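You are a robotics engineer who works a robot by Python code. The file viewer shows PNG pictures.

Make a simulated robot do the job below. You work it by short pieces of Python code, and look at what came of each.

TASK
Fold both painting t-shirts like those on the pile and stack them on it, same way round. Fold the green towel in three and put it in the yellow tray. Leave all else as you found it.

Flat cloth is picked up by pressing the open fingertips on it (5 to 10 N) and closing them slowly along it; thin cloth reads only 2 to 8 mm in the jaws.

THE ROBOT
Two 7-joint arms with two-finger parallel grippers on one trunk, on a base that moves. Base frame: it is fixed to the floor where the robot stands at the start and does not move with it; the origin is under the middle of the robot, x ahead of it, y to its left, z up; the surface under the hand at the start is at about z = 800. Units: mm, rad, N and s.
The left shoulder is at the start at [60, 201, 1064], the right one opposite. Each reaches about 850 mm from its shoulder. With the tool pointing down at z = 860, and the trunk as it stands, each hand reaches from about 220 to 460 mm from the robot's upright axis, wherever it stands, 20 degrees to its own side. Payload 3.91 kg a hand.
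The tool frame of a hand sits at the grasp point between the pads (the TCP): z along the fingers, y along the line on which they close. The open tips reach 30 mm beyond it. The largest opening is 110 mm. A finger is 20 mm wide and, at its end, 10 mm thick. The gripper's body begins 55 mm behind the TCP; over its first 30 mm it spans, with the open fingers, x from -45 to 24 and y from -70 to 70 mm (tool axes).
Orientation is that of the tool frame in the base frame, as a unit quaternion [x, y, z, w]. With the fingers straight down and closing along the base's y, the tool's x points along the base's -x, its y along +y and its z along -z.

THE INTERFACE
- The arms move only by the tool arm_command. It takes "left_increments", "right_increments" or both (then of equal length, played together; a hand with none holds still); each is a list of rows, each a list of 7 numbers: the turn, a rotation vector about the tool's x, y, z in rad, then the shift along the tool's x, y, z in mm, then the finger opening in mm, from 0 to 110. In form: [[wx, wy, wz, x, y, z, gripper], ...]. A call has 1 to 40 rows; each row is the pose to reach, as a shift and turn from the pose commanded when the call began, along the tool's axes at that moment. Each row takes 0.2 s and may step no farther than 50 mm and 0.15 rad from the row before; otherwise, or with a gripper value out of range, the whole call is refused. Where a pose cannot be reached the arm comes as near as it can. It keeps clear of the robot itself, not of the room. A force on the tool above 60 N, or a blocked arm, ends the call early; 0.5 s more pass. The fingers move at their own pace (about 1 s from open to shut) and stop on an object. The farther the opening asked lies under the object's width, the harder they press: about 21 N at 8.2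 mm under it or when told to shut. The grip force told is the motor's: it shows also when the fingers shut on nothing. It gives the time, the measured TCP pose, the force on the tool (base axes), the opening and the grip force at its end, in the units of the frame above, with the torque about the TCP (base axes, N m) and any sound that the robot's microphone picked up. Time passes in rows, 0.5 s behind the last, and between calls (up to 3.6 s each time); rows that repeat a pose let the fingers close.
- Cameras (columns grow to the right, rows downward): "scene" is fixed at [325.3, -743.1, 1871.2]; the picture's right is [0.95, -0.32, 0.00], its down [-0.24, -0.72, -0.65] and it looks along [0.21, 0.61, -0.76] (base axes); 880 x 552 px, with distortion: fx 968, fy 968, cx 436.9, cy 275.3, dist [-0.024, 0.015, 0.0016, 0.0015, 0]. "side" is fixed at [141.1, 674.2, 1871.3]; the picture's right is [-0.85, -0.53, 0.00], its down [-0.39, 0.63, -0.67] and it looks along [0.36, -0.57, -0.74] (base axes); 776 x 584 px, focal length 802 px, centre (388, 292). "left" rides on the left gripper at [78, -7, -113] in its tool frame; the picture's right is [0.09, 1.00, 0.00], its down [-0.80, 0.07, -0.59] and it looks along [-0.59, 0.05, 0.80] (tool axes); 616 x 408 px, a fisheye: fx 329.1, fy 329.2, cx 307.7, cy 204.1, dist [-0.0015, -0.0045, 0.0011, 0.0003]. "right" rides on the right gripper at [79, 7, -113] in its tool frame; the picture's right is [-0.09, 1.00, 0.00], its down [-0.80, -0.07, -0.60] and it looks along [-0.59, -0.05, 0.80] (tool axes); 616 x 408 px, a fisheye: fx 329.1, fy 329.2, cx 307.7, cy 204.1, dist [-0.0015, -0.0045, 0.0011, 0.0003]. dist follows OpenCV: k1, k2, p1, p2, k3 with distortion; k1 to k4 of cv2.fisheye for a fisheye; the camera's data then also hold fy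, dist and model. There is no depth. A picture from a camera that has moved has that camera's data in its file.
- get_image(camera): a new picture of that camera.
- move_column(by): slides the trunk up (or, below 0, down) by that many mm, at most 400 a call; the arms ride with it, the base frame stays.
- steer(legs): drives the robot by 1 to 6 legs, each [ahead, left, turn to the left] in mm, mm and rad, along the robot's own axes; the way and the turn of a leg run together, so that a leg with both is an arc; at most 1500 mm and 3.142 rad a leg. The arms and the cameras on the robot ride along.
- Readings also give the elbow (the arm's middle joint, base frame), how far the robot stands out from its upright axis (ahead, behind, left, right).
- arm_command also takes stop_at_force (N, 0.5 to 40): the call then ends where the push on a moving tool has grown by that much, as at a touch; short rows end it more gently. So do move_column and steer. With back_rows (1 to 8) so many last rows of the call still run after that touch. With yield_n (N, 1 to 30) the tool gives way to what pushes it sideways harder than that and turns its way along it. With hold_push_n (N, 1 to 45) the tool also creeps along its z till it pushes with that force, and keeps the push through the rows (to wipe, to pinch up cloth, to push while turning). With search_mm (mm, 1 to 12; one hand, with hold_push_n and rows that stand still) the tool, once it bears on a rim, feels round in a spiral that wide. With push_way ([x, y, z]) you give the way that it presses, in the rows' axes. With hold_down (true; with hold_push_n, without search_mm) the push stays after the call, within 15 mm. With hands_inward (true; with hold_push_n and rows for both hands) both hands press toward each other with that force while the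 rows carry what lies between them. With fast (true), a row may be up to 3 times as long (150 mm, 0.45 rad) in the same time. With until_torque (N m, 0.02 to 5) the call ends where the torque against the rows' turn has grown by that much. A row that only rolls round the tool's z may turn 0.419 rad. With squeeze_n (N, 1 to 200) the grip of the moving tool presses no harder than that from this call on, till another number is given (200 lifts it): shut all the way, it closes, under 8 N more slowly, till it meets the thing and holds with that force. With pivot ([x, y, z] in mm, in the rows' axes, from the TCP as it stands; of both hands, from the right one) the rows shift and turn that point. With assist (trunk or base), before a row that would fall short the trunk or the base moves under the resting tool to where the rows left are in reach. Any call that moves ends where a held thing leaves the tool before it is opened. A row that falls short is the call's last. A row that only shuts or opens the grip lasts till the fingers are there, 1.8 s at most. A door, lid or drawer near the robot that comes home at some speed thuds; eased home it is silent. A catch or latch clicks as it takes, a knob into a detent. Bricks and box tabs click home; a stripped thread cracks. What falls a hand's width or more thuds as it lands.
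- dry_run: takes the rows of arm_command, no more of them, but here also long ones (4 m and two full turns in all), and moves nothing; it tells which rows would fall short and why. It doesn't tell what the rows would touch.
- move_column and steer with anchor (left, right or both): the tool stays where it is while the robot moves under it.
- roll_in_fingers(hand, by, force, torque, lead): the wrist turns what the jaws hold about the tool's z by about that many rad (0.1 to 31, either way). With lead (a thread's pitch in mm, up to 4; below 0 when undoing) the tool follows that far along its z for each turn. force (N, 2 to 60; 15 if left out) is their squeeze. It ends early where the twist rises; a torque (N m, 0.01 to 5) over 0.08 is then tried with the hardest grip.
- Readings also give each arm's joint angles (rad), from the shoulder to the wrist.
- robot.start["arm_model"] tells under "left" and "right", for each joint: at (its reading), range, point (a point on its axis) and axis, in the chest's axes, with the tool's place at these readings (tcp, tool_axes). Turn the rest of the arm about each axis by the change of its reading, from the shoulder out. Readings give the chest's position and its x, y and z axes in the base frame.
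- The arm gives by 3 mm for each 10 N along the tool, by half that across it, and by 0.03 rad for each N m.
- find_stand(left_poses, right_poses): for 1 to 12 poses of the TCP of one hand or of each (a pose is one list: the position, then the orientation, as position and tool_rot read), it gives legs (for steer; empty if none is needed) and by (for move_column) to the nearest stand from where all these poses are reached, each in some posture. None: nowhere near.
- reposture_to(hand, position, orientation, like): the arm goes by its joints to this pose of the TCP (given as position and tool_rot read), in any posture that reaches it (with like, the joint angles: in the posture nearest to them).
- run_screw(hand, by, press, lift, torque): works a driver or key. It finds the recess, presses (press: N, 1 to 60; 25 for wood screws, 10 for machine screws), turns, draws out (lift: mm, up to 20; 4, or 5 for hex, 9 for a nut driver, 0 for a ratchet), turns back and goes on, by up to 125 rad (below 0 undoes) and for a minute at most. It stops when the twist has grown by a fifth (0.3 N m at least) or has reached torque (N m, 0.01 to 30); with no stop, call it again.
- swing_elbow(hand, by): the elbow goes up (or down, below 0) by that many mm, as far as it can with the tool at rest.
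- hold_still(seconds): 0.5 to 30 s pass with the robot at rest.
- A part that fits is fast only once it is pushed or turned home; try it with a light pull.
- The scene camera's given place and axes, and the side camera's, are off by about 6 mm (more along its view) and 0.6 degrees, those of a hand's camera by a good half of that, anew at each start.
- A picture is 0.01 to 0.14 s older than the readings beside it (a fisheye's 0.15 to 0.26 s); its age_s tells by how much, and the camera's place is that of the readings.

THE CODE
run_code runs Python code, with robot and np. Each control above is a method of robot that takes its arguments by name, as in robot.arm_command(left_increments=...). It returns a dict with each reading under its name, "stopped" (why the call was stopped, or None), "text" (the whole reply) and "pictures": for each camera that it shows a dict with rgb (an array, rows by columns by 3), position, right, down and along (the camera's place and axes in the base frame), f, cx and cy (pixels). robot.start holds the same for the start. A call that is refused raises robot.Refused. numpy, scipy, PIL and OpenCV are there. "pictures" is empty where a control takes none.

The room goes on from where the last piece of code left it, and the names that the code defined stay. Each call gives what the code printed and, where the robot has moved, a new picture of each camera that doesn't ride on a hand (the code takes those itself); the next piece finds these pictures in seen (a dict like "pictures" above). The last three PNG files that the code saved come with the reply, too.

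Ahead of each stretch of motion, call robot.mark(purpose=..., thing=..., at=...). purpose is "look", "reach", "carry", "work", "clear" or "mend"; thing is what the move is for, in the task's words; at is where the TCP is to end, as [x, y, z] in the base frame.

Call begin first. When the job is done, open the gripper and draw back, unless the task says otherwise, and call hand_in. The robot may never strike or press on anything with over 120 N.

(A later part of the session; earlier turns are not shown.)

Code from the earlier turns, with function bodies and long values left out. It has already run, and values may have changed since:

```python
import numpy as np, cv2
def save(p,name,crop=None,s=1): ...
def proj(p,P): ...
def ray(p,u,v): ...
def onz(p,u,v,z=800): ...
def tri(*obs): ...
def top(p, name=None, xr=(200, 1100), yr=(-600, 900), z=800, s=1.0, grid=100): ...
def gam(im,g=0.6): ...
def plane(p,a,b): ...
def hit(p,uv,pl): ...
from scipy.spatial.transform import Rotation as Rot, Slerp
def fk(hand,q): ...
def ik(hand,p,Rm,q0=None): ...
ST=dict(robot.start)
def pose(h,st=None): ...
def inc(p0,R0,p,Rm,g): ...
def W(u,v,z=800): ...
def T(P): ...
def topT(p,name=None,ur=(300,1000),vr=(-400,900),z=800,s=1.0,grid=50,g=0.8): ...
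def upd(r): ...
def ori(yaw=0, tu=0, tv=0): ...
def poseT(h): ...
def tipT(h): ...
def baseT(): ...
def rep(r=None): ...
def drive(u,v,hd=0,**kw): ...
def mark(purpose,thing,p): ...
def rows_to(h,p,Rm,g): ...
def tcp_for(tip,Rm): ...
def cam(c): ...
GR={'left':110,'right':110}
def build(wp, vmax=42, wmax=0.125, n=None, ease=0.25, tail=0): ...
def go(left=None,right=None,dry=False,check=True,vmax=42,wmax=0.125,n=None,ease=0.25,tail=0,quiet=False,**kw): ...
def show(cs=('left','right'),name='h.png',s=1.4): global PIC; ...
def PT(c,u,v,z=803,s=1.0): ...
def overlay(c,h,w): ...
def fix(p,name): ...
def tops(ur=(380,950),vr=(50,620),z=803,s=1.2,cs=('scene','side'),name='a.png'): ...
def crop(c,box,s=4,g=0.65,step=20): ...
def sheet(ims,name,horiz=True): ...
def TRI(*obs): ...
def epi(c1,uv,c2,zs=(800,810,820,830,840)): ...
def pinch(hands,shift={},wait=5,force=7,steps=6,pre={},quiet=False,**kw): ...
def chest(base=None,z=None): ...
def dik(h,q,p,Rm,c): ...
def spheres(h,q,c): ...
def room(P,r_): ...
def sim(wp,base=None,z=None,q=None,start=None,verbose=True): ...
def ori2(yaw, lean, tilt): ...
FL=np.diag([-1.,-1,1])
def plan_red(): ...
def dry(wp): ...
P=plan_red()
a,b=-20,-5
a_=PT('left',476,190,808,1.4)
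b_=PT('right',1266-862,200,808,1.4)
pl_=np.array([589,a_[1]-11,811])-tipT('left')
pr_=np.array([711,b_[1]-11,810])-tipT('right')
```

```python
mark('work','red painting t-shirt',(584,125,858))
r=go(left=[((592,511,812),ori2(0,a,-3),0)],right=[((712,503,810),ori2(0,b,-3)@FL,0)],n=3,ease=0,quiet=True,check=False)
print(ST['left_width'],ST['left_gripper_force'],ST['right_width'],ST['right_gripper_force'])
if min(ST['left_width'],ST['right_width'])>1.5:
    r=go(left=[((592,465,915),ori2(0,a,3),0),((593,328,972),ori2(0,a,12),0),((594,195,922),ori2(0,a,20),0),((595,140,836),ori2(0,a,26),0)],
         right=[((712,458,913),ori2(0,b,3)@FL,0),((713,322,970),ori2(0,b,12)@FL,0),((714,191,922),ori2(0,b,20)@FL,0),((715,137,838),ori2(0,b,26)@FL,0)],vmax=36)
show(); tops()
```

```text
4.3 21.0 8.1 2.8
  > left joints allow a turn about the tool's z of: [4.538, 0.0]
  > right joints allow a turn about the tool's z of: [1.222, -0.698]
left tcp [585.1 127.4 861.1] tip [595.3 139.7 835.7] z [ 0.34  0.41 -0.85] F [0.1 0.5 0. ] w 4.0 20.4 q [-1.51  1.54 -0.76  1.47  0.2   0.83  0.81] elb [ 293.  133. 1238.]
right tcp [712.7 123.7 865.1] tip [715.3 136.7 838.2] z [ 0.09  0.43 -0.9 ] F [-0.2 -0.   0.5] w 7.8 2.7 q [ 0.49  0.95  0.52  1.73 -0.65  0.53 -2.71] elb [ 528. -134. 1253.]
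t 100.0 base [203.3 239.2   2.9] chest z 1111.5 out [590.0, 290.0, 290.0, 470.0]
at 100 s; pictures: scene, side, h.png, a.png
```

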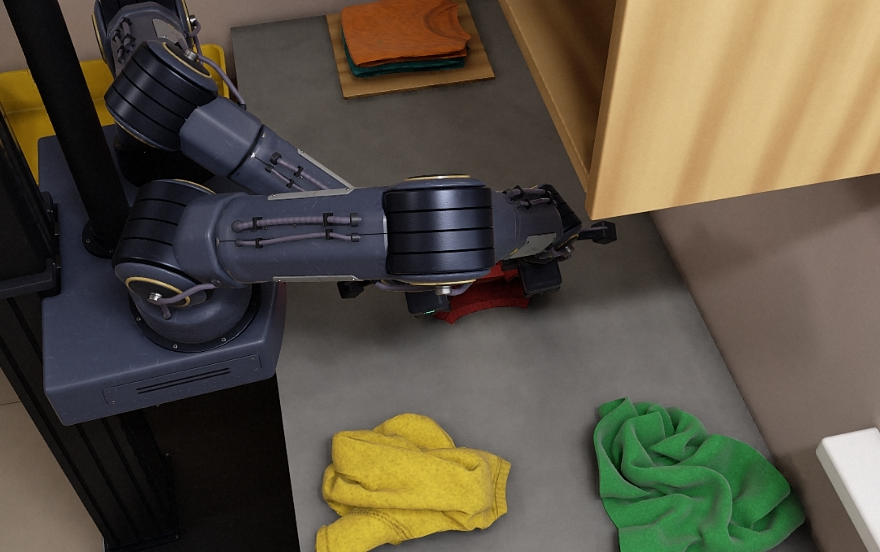

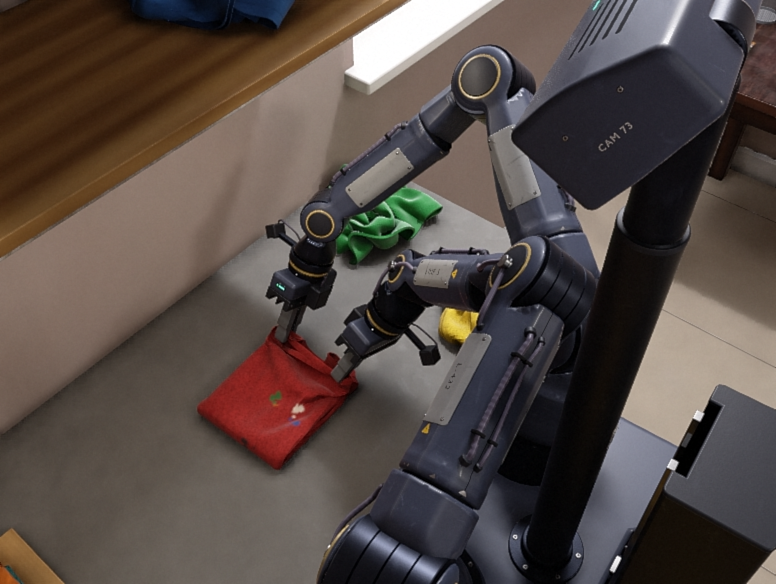

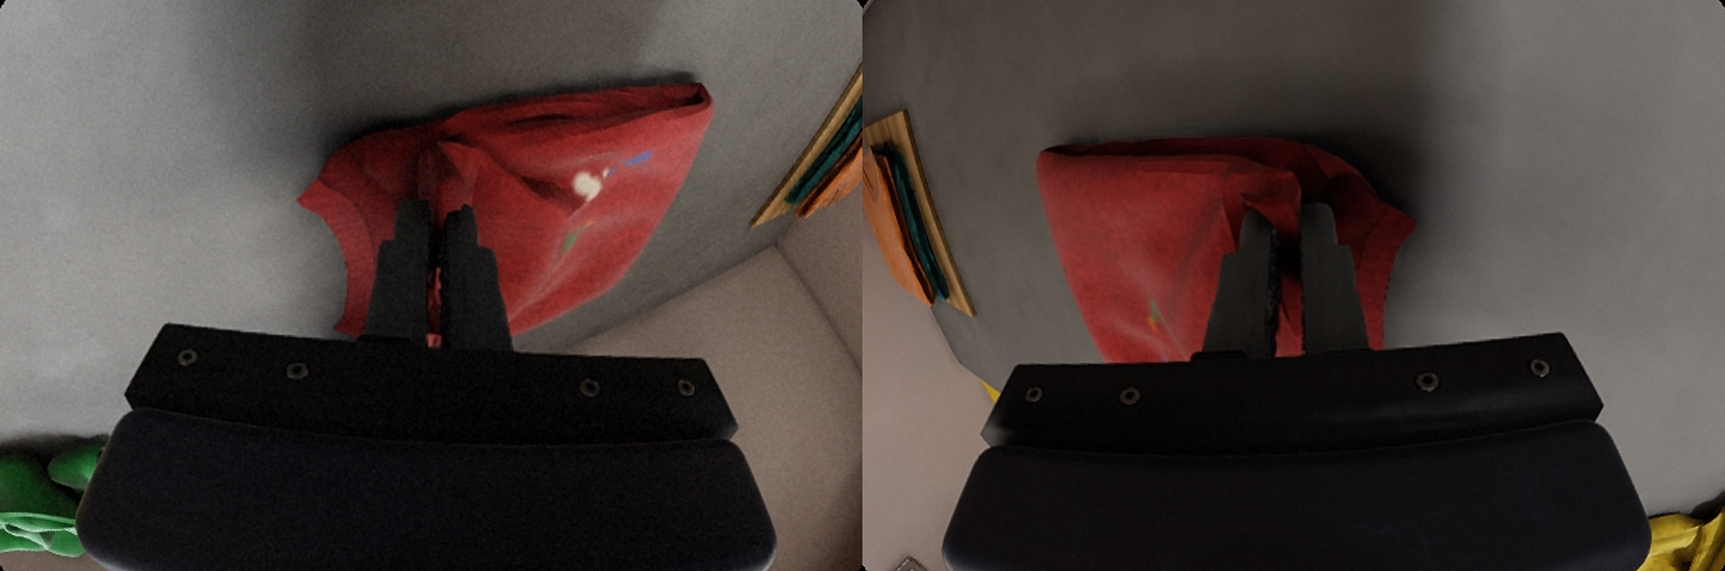

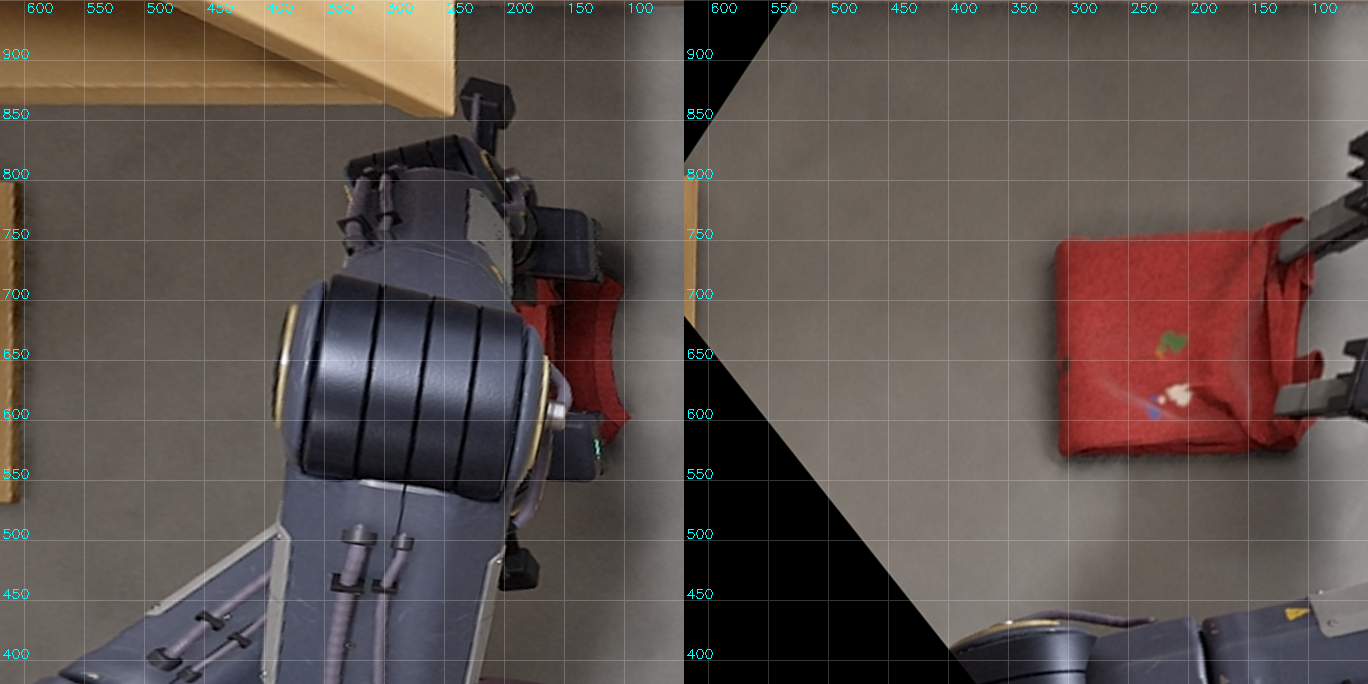

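```python
mark('clear','red painting t-shirt',(590,110,885))
r=go(left=[((595,134,824),ori2(0,a,26),0),((595,133,824),ori2(0,a,26),16),((596,120,828),ori2(0,a+2,22),24),((598,112,862),ori2(0,a+6,10),30)],
     right=[((715,131,826),ori2(0,b,26)@FL,0),((715,130,826),ori2(0,b,26)@FL,18),((715,117,830),ori2(0,b+2,22)@FL,24),((715,110,864),ori2(0,b+6,10)@FL,30)],vmax=14,quiet=True,ease=0.15)
if r:
    mark('reach','red painting t-shirt',(607,310,880))
    r=go(left=[((600,200,885),ori2(0,2,3),50),((600,305,850),ori2(0,13,-3),58)],right=[((713,200,885),ori2(0,16,3)@FL,50),((713,305,850),ori2(0,27,-3)@FL,58)])
show(); tops(ur=(520,800),vr=(50,380),z=815,s=2.2)
```

```text
> left joints allow a turn about the tool's z of: [4.189, -3.491]
  > right joints allow a turn about the tool's z of: [5.76, -0.524]
left tcp [605.8 306.3 878.7] tip [599.  304.8 849.5] z [-0.22 -0.05 -0.97] F [-0.5  0.1  0. ] w 57.7 0.1 q [-0.68  1.01 -0.48  1.75  0.28  0.79  0.09] elb [ 483.  349. 1341.]
right tcp [726.1 306.5 876.3] tip [712.5 305.1 849.6] z [-0.46 -0.05 -0.89] F [ 0.  -0.2  0.5] w 57.7 0.1 q [-0.23  1.47  0.4   0.72 -0.52  1.61 -2.44] elb [ 599.  120. 1169.]
t 104.4 base [203.3 239.2   2.9] chest z 1111.3 out [680.0, 290.0, 300.0, 290.0]
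at 104 s; pictures: scene, side, h.png, a.png
```

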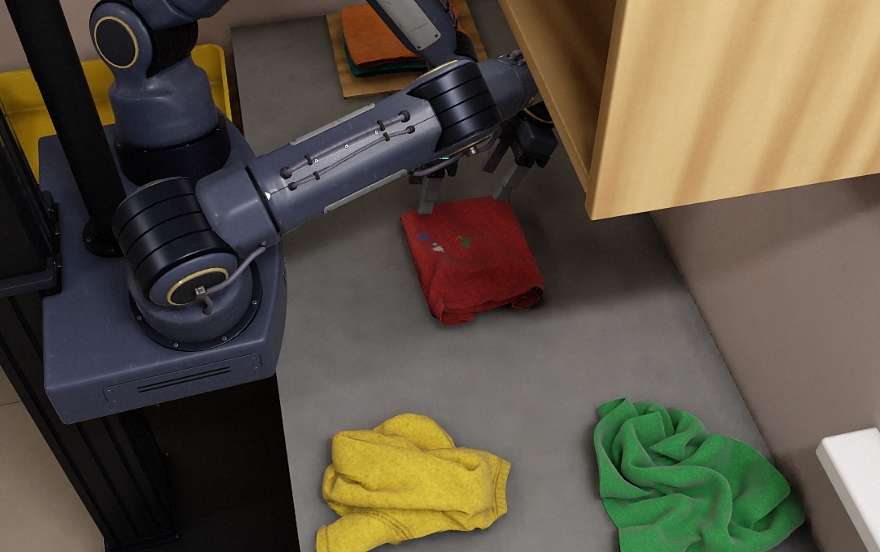

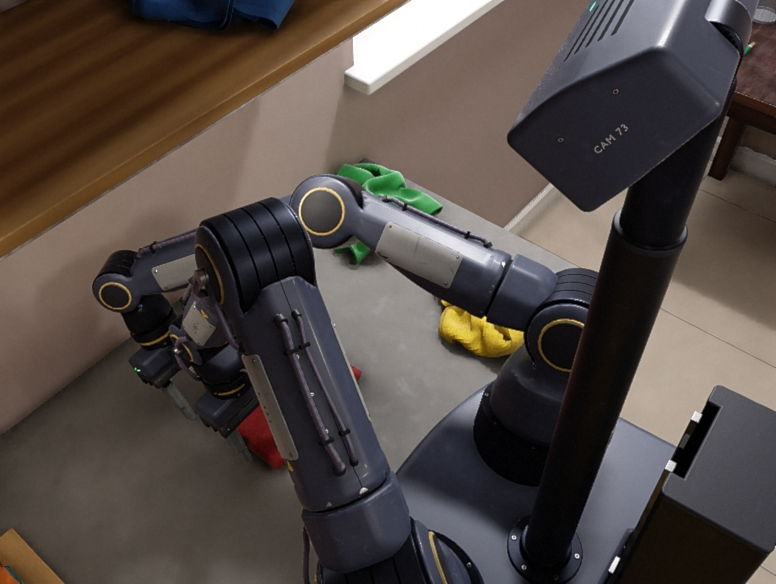

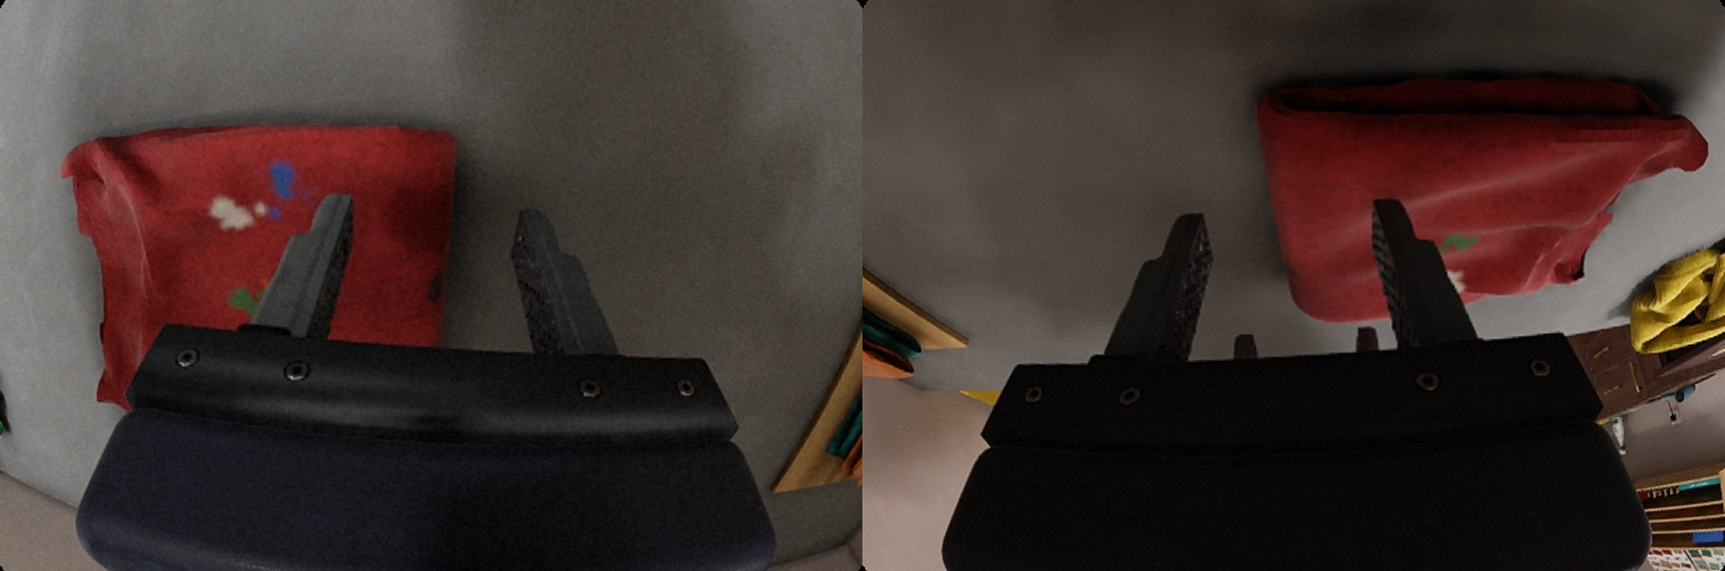

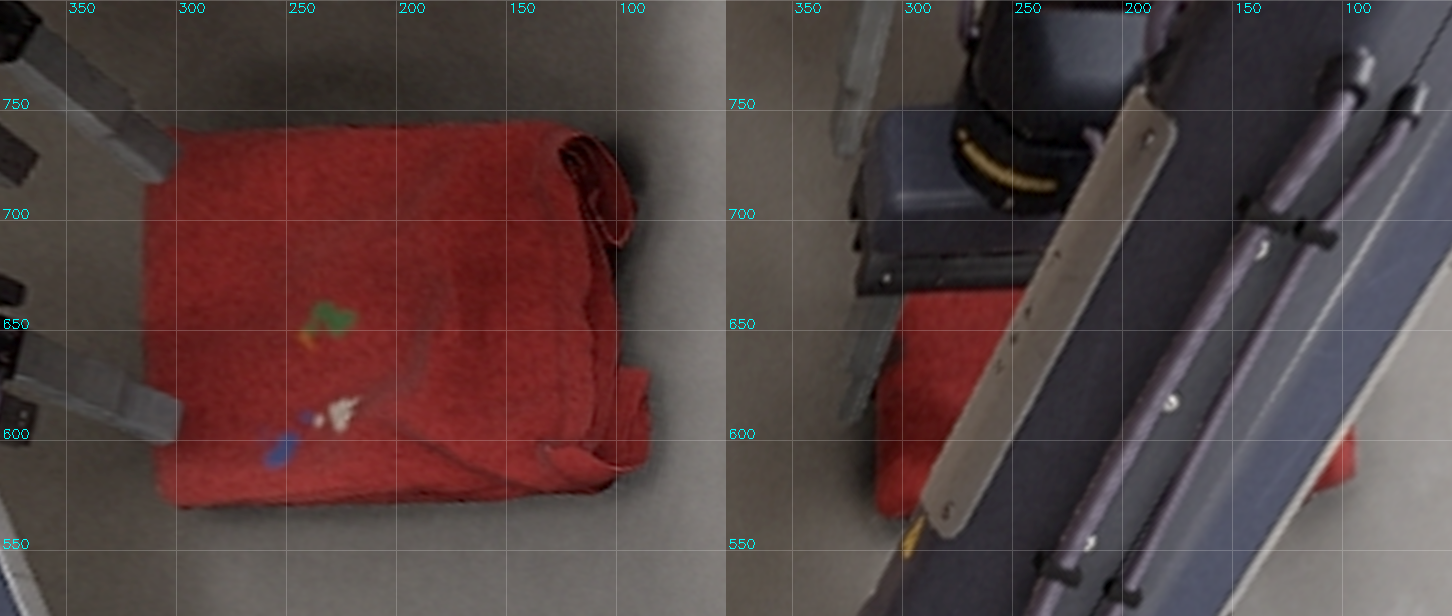

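```python
print(PT('left',455,150,812,1.4),PT('left',449,230,812,1.4),PT('right',1258-862,105,812,1.4),PT('right',1268-862,190,812,1.4))
def carry(lt=15,rt=28,t1=48,t2=32,sp=110,vc=721,zt=0):
    def pair(u,v,z,yaw,tilt):
        d=Rot.from_euler('z',yaw,degrees=True).apply([sp/2,0,0]); c=np.array([u,v,z],float)
        return (c-d,ori2(yaw,lt,tilt),0),(c+d,ori2(yaw,rt,tilt)@FL,0)
    return pair
for lt,rt,t2 in ((15,28,32),(15,32,32),(15,32,25),(15,36,30)):
    pr=carry(lt,rt)
    ps=[pr(657,272,806,0,-3),pr(657,225,920,0,0),pr(657,200,1000,0,8),pr(660,380,1045,-25,26),pr(700,570,1060,-62,42),pr(770,721,1050,-90,50),pr(690,721,965,-90,42),pr(590,721,868,-90,t2),pr(570,721,880,-90,t2)]
    wp={'left':[p[0] for p in ps],'right':[p[1] for p in ps]}
    print(lt,rt,t2,dry(wp))
q=sim(wp)
```

```text
[575.8 310.1 812. ] [610.9 311.  812. ] [737.3 310.6 812. ] [687.4 312.5 812. ]
15 28 32 every row is in reach
15 32 32 every row is in reach
15 32 25 every row is in reach
15 36 30 every row is in reach
0 arm-arm 0 | l err 0 cup/wallL/wallB/tab [ 62 336 230  72] q [-0.7  1.2 -0.4  1.6  0.3  0.8  0.1] | r err 0 cup/wallL/wallB/tab [162 474  43  55] q [-0.2  1.7  0.4  0.4 -0.5  1.8 -2.6]
1 arm-arm 2 | l err 0 cup/wallL/wallB/tab [ 67 336 231  86] q [-0.9  1.  -0.5  1.5  0.3  1.1  0.3] | r err 0 cup/wallL/wallB/tab [128 507  43  69] q [-0.1  1.3  0.4  0.8 -0.5  1.8 -2.6]
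2 arm-arm -10 | l err 0 cup/wallL/wallB/tab [ 77 336 230 198] q [-1.   1.  -0.6  1.4  0.2  1.4  0.5] | r err 0 cup/wallL/wallB/tab [ 86 557  43 179] q [-0.   1.2  0.5  0.8 -0.4  1.9 -2.6]
3 arm-arm -1 | l err 0 cup/wallL/wallB/tab [ 68 336 233 237] q [-1.1  0.7 -0.8  1.7 -0.3  1.2  0.1] | r err 0 cup/wallL/wallB/tab [ 65 490  47 237] q [-0.   1.1  0.6  1.  -0.1  1.4 -2.3]
4 arm-arm 34 | l err 0 cup/wallL/wallB/tab [ 72 229 255 237] q [-0.9  0.4 -1.1  2.  -1.1  0.5 -0.2] | r err 0 cup/wallL/wallB/tab [ 33 360  98 237] q [-0.3  1.   0.4  1.3 -0.1  0.3 -1.7]
5 arm-arm 37 | l err 0 cup/wallL/wallB/tab [ 96  16 195 236] q [-0.1  0.6 -0.9  1.6 -1.6 -0.4 -0.3] | r err 0 cup/wallL/wallB/tab [ 35 204 175 237] q [-1.1  1.4 -0.5  0.8  0.1  0.3 -0.9]
6 arm-arm 40 | l err 0 cup/wallL/wallB/tab [ 97  16 203 179] q [-0.   0.6 -0.9  1.8 -1.3 -0.4 -0.7] | r err 0 cup/wallL/wallB/tab [160 204 195 171] q [-1.2  1.4 -0.5  1.   0.2  0.1 -0.8]
7 arm-arm 11 | l err 0 cup/wallL/wallB/tab [ 70  16 270 102] q [ 0.1  0.8 -1.   2.  -1.1 -0.5 -1. ] | r err 0 cup/wallL/wallB/tab [190 204 263  92] q [-1.2  1.5 -0.4  1.2  0.2  0.  -0.7]
8 arm-arm 1 | l err 0 cup/wallL/wallB/tab [ 71  16 340 103] q [ 0.1  0.7 -1.   2.  -1.2 -0.6 -1. ] | r err 0 cup/wallL/wallB/tab [214 204 335  94] q [-1.3  1.5 -0.4  1.2  0.3  0.  -0.7]
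at 104 s; pictures: scene, side
```

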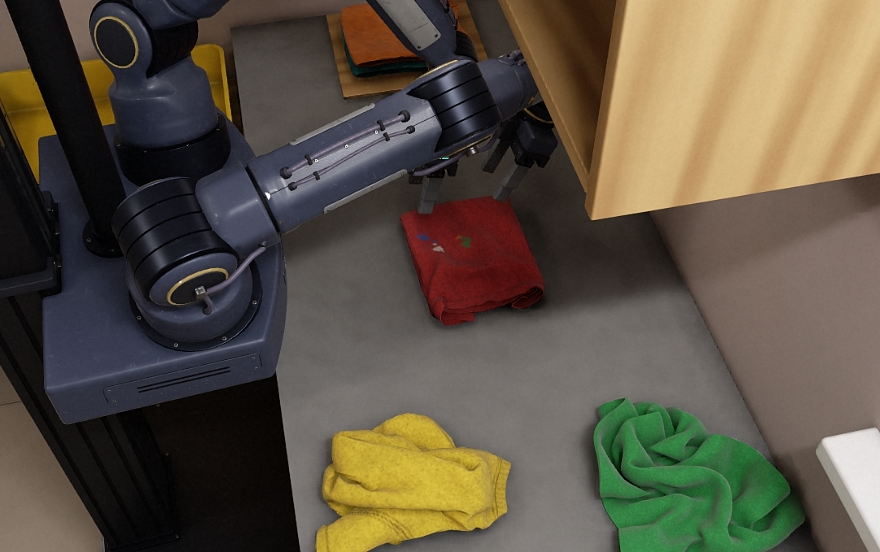

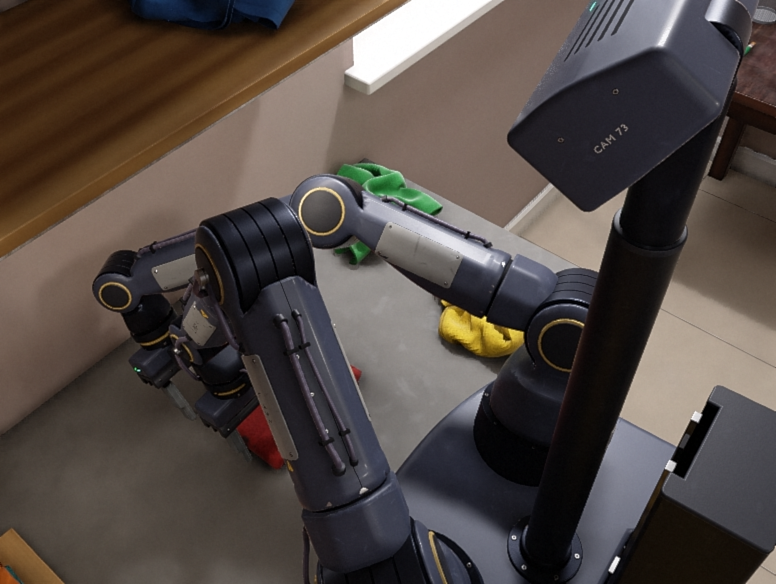

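```python
def pinch(hands,shift={},wait=5,force=7,steps=5,pre={},quiet=False,**kw):
    a={}
    for h in hands:
        g=GR[h]; p0,R0_=poseT(h); d=R0_.T@np.array(shift.get(h,(0,0,0)),float); e=R0_.T@np.array(pre.get(h,(0,0,0)),float)
        rows=[[0,0,0,*[float(x) for x in e*min(1,(k+1)/2)],g] for k in range(wait)]
        for w in list(np.linspace(g,13,steps+1)[1:])+[0]:
            rows.append([0,0,0,*[float(x) for x in e+d*(1-w/g)],float(w)])
        rows+=[rows[-1]]*3
        a[h+'_increments']=rows
    r=upd(robot.arm_command(**a,hold_push_n=force,**kw))
    for h in hands: GR[h]=0
    if not quiet or r['stopped']: rep(r)
    return r
mark('reach','red painting t-shirt',(608,280,838))
r=go(left=[((602,297,816),ori2(0,15,-7),52)],right=[((714,297,818),ori2(0,29,-7)@FL,52)],quiet=True)
r=pinch(('left','right'),{'left':(0,-19,0),'right':(0,-19,0)},wait=5,force=7,steps=6)
show(); sheet([crop('left',(180,60,440,240),2.7),crop('right',(180,60,440,240),2.7)],'a.png')
```

```text
> left joints allow a turn about the tool's z of: [4.014, -3.491]
  > right joints allow a turn about the tool's z of: [5.585, -0.524]
left tcp [607.5 282.3 838.2] tip [599.7 278.7 809.4] z [-0.26 -0.12 -0.96] F [0.1 3.4 6.5] w 8.1 20.7 q [-0.59  1.12 -0.39  1.68  0.33  0.75  0.05] elb [ 512.  349. 1308.]
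right tcp [722.5 282.2 837.2] tip [707.8 279.  811.2] z [-0.49 -0.11 -0.87] F [-1.1  4.2  9.1] w 8.1 20.4 q [-0.2   1.54  0.36  0.7  -0.55  1.61 -2.45] elb [ 604.  120. 1145.]
t 108.9 base [203.3 239.2   2.9] chest z 1111.4 out [680.0, 290.0, 300.0, 290.0]
at 109 s; pictures: scene, side, h.png, a.png
```

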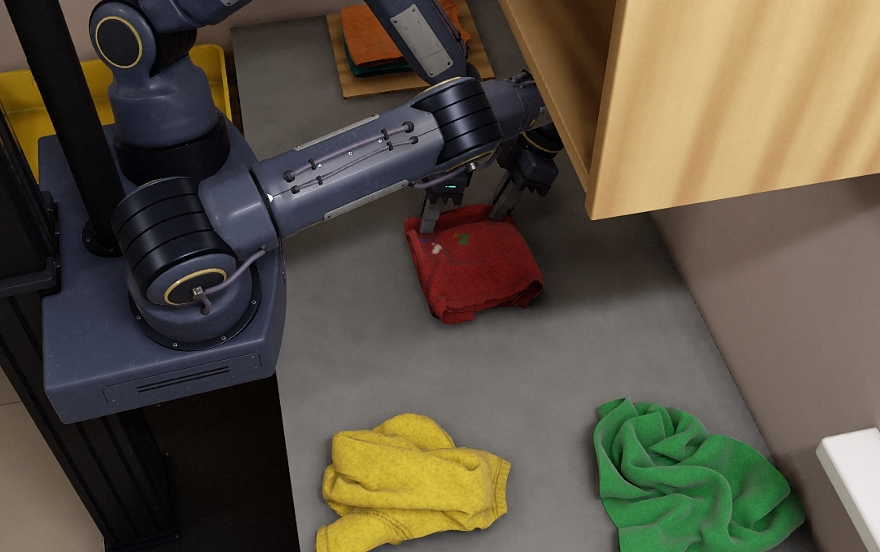

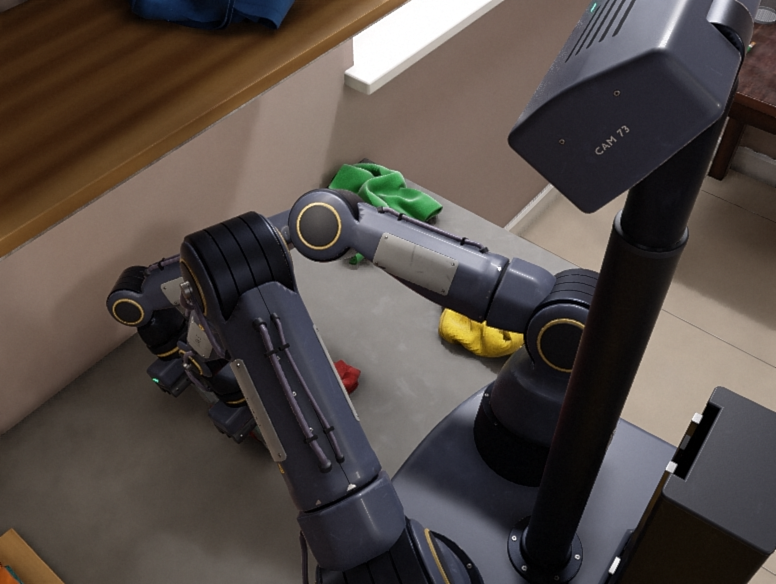

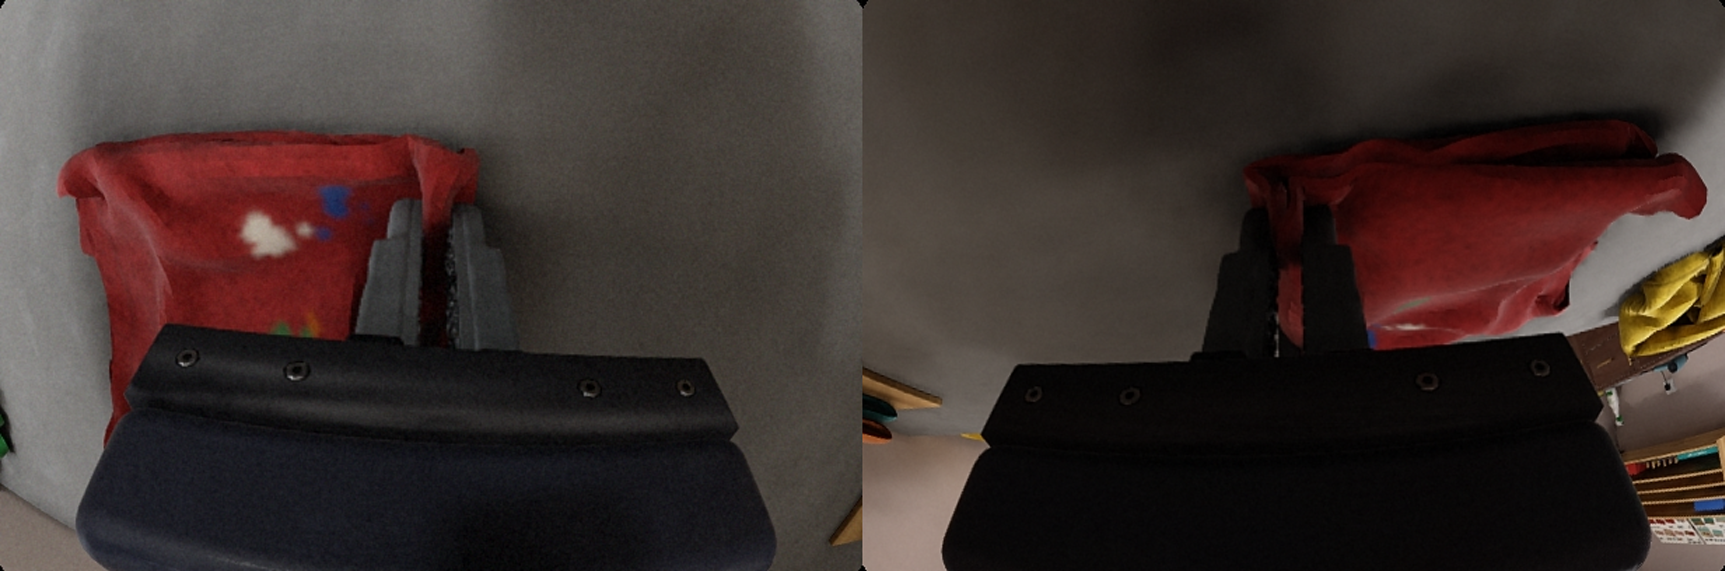

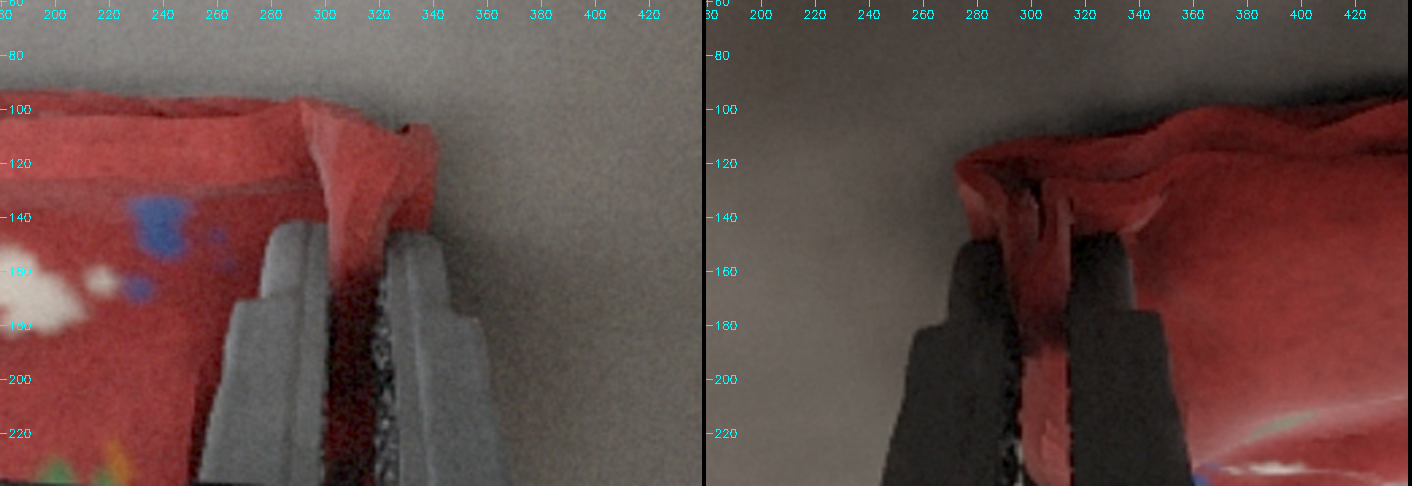

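```python
pr=carry(15,29,sp=109)
mark('carry','red painting t-shirt',(655,215,1050))
ps=[pr(654,268,850,0,-5),pr(654,225,930,0,0),pr(654,215,1025,0,10)]
r=go(left=[p[0] for p in ps],right=[p[1] for p in ps],vmax=36)
show(); sheet([crop('scene',(360,60,580,340),3),crop('side',(150,250,420,520),3)],'a.png')
```

```text
> left joints allow a turn about the tool's z of: [4.363, -3.142]
  > right joints allow a turn about the tool's z of: [1.222, -0.524]
left tcp [ 607.1  208.9 1051. ] tip [ 599.3  213.9 1022.5] z [-0.26  0.17 -0.95] F [ 0.4  0.7 -0.9] w 7.8 19.9 q [-1.02  0.94 -0.56  1.37  0.15  1.45  0.5 ] elb [ 405.  302. 1379.]
right tcp [ 721.9  208.8 1047.7] tip [ 707.4  213.4 1021.8] z [-0.48  0.15 -0.86] F [ 0.  -0.1 -0.2] w 7.4 19.5 q [-0.01  1.02  0.53  1.   -0.37  1.73 -2.57] elb [5.660e+02 1.000e+00 1.279e+03]
t 112.3 base [203.3 239.1   2.9] chest z 1111.5 out [670.0, 290.0, 300.0, 340.0]
at 113 s; pictures: scene, side, h.png, a.png
```

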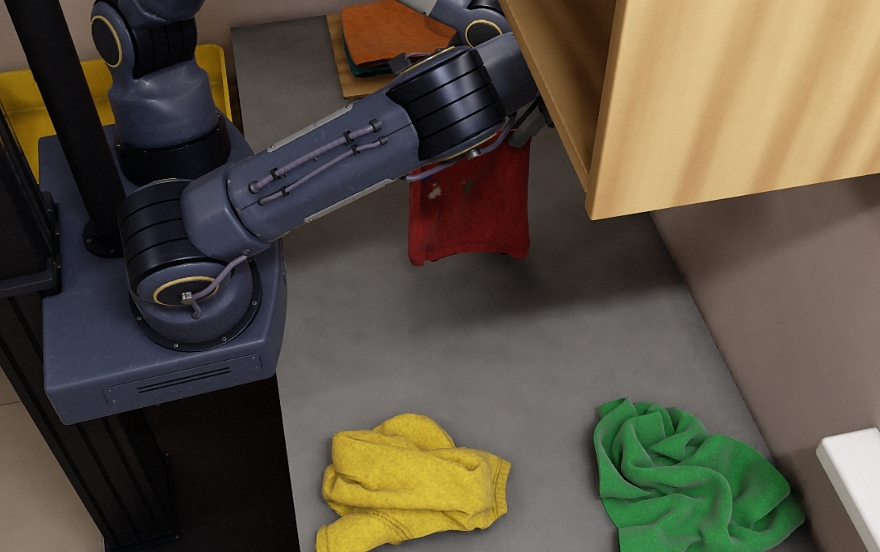

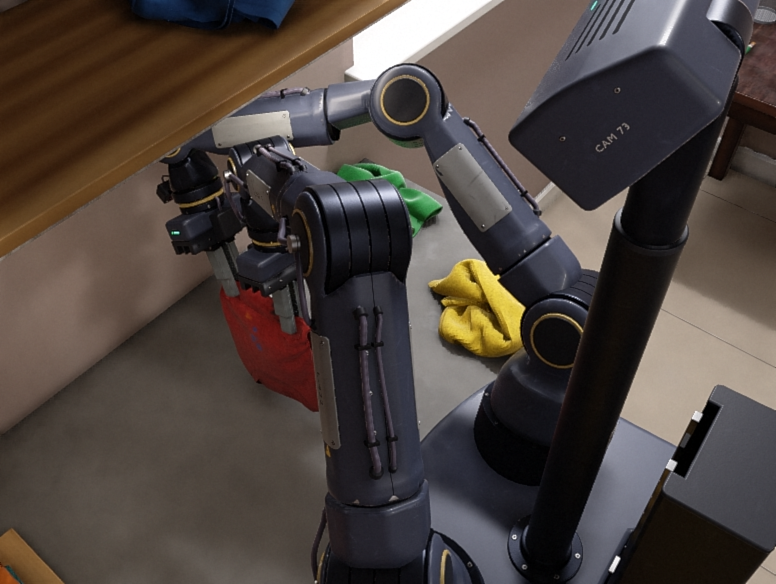

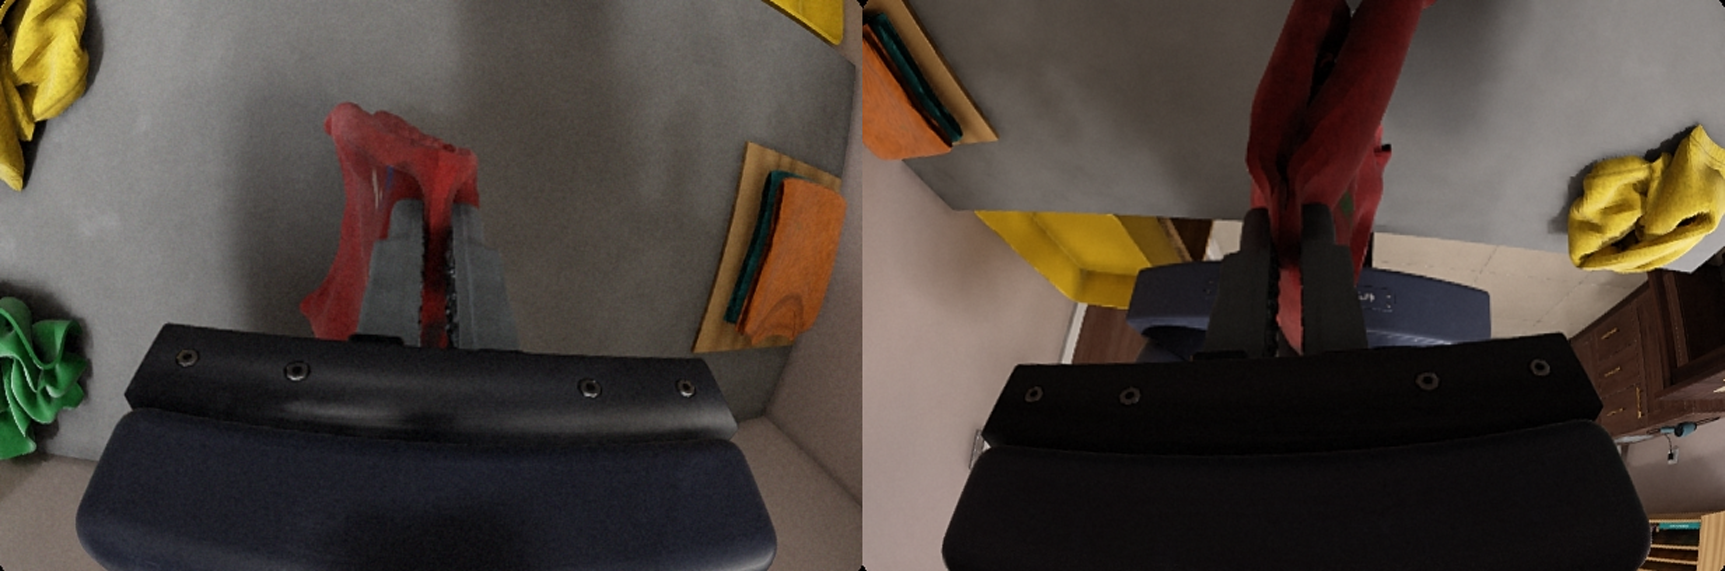

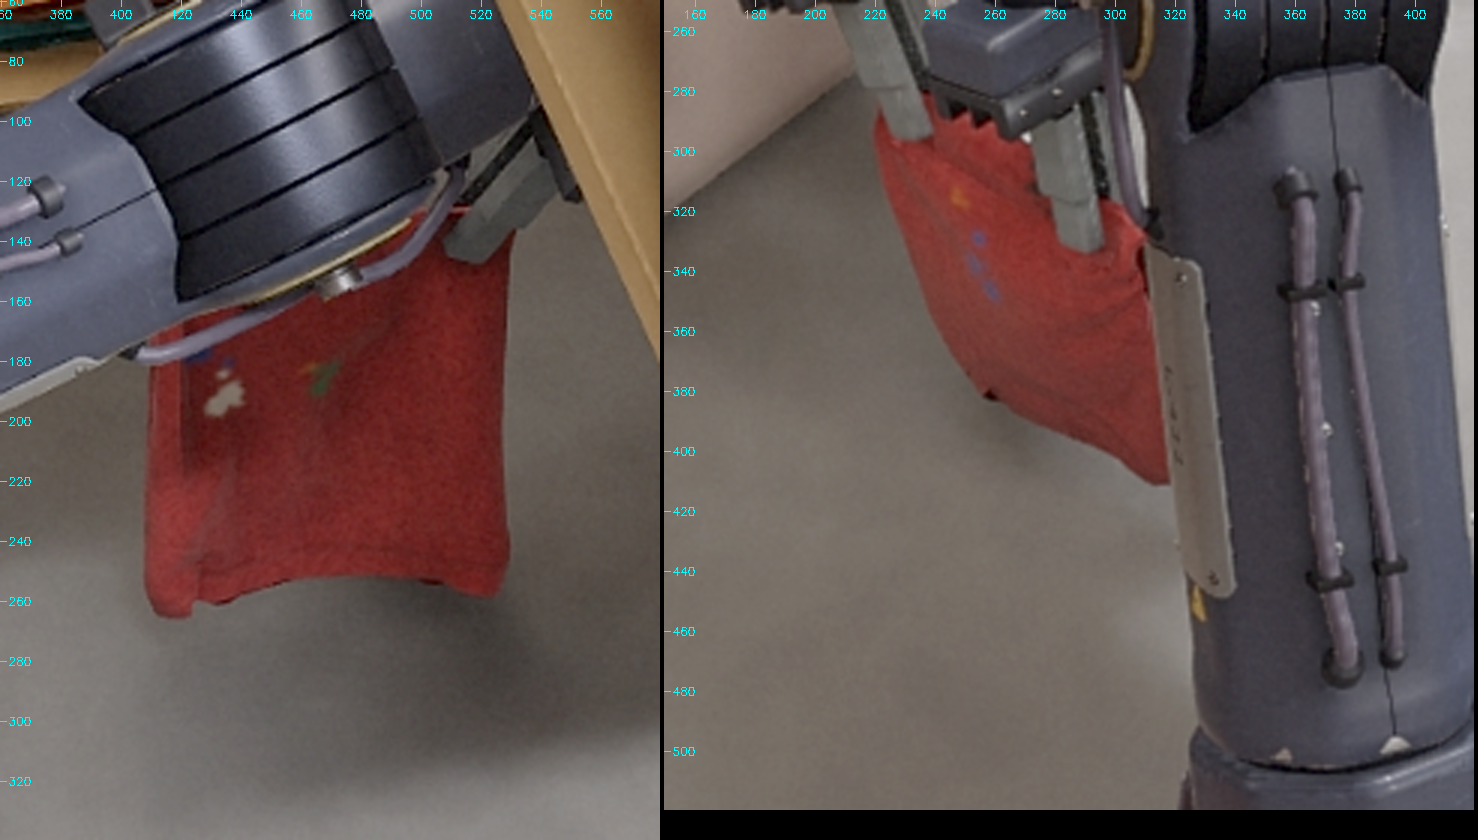

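```python
print(TRI(('scene',524,258),('left',301/1.4,305/1.4)),TRI(('scene',413,264),('left',326/1.4,125/1.4)))
for uv in ((258,382),(313,411)):
    print([PT('side',*uv,z).tolist() for z in (800,815,830,845)])
print(TRI(('side',258,382),('scene',504,254)),TRI(('side',313,411),('scene',432,260)))
print(PT('left',747,142,810,1.4),PT('left',697,351,810,1.4),PT('left',785,180,845,1.4),PT('left',751,341,845,1.4),PT('left',842,190,845,1.4),PT('left',793,343,845,1.4))
```

```text
(array([715., 152., 846.]), np.float64(4.8)) (array([568., 170., 854.]), np.float64(4.0))
[[709.5, 208.0, 800.0], [700.4, 214.7, 815.0], [691.3, 221.4, 830.0], [682.3, 228.0, 845.0]]
[[601.0, 194.2, 800.0], [593.4, 201.0, 815.0], [585.8, 207.9, 830.0], [578.3, 214.7, 845.0]]
(array([709., 208., 799.]), np.float64(0.5)) (array([596., 202., 817.]), np.float64(1.7))
[534.6 603.7 810. ] [793.9 605.1 810. ] [565.2 644.2 845. ] [766.2 664.2 845. ] [556.1 791.3 845. ] [778.1 775.1 845. ]
at 113 s; pictures: none, as the robot has not moved
```

```python
ps=[pr(660,380,1055,-25,28),pr(700,560,1082,-62,44),pr(768,720,1082,-90,52)]
wp={'left':[p[0] for p in ps],'right':[p[1] for p in ps]}
q=sim(wp)
mark('carry','red painting t-shirt',(748,720,1100))
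r=go(**wp,vmax=30,wmax=0.09)
show(); sheet([crop('scene',(300,0,540,130),4)],'a.png')
```

```text
0 arm-arm -3 | l err 0 cup/wallL/wallB/tab [ 61 336 240 237] q [-1.1  0.7 -0.7  1.7 -0.4  1.3  0.1] | r err 0 cup/wallL/wallB/tab [ 44 491  80 237] q [-0.   1.   0.6  1.2 -0.1  1.2 -2.2]
1 arm-arm 17 | l err 0 cup/wallL/wallB/tab [ 70 242 258 237] q [-1.   0.4 -1.1  2.  -1.2  0.6 -0.1] | r err 0 cup/wallL/wallB/tab [ 28 366 112 237] q [-0.5  0.9  0.3  1.4 -0.2  0.3 -1.5]
2 arm-arm 19 | l err 0 cup/wallL/wallB/tab [ 99  18 200 237] q [ 0.9  0.4  0.5  1.6 -1.   0.1 -1.3] | r err 0 cup/wallL/wallB/tab [ 48 199 193 237] q [-1.1  1.4 -0.6  0.6 -0.   0.5 -0.7]
  > left joints allow a turn about the tool's z of: [1.92, -6.283]
  > right joints allow a turn about the tool's z of: [4.189, -2.618]
left tcp [ 743.9  766.6 1099.2] tip [ 766.7  774.4 1081.3] z [ 0.76  0.26 -0.6 ] F [0.1 0.5 0.2] w 7.4 20.0 q [ 0.84  0.36  0.43  1.66 -0.98  0.13 -1.29] elb [ 324.  642. 1377.]
right tcp [ 745.8  650.7 1097.5] tip [ 766.3  665.4 1081.3] z [ 0.68  0.49 -0.54] F [-0.1  0.2  0.6] w 7.1 18.6 q [-1.14  1.42 -0.61  0.71 -0.06  0.44 -0.66] elb [ 401.  317. 1265.]
t 119.8 base [203.3 239.2   2.9] chest z 1111.3 out [600.0, 290.0, 570.0, 290.0]
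at 120 s; pictures: scene, side, h.png, a.png
```

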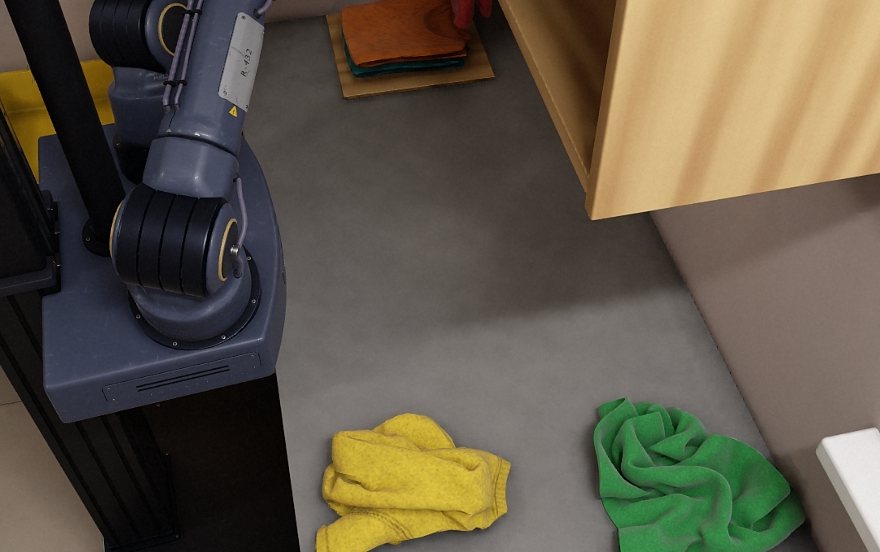

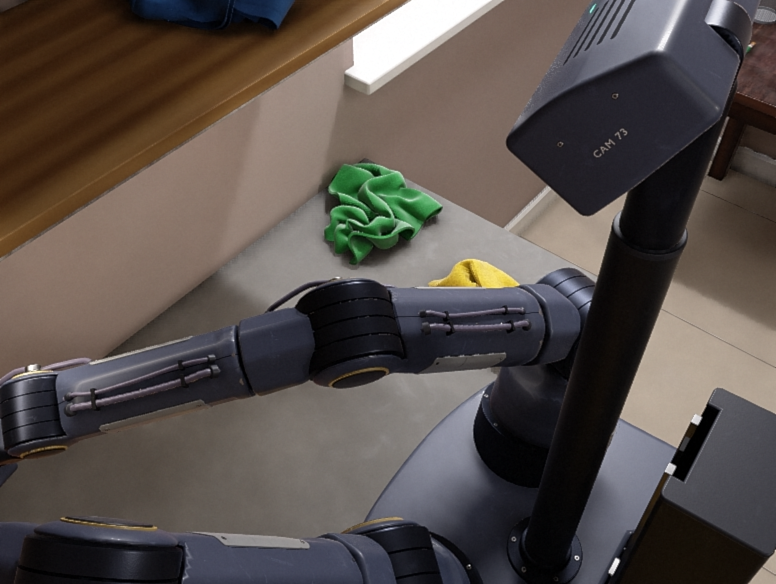

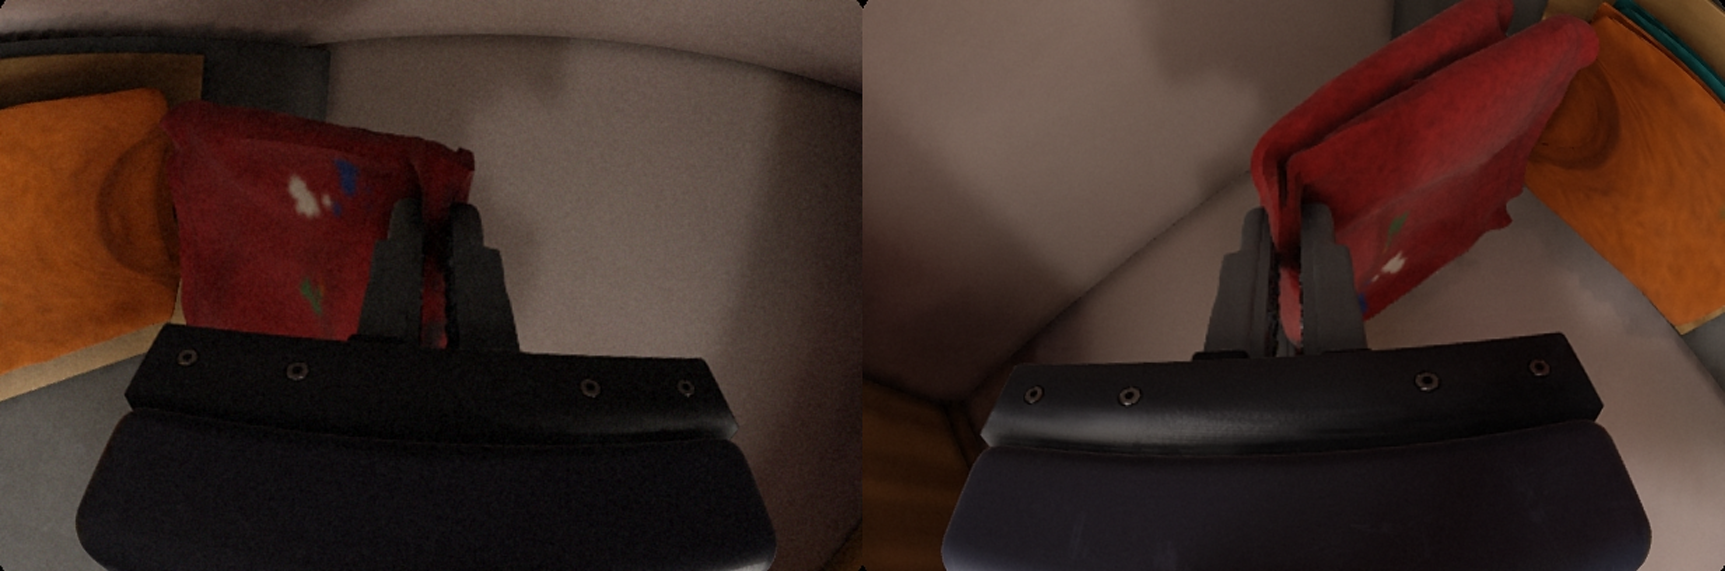

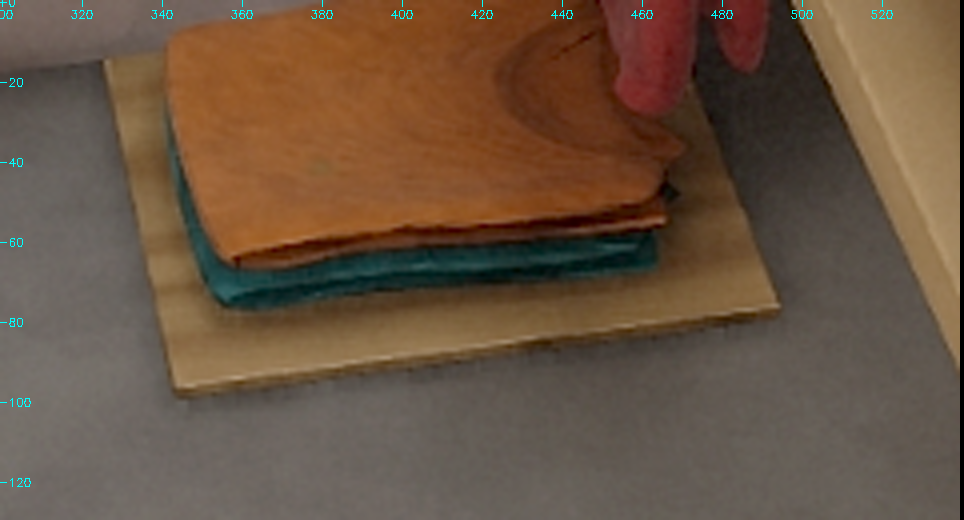

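```python
print('hem right',TRI(('scene',461,27),('right',(1590-862)/1.4,35/1.4)))
print('collar right',TRI(('scene',486,17),('right',(1508-862)/1.4,5/1.4)))
print('hem left',TRI(('left',163/1.4,118/1.4),('right',(1508-862)/1.4,222/1.4)))
print('orange far left',PT('left',162,93,845,1.4),PT('left',20,103,845,1.4),'right',PT('left',165,322,845,1.4),PT('left',5,372,845,1.4),'board',PT('left',204,56,810,1.4),'corner',PT('left',330,47,800,1.4),PT('left',100,38,800,1.4))
```

```text
hem right (array([746., 649., 886.]), np.float64(0.9))
collar right (array([793., 656., 895.]), np.float64(0.7))
hem left (array([734., 810., 905.]), np.float64(1.0))
orange far left [755.1 827.  845. ] [651.7 829.6 845. ] right [744.7 656.  845. ] [608.7 659.6 845. ] board [803.7 858.  810. ] corner [947.  877.4 800. ] [716.2 874.3 800. ]
at 120 s; pictures: none, as the robot has not moved
```

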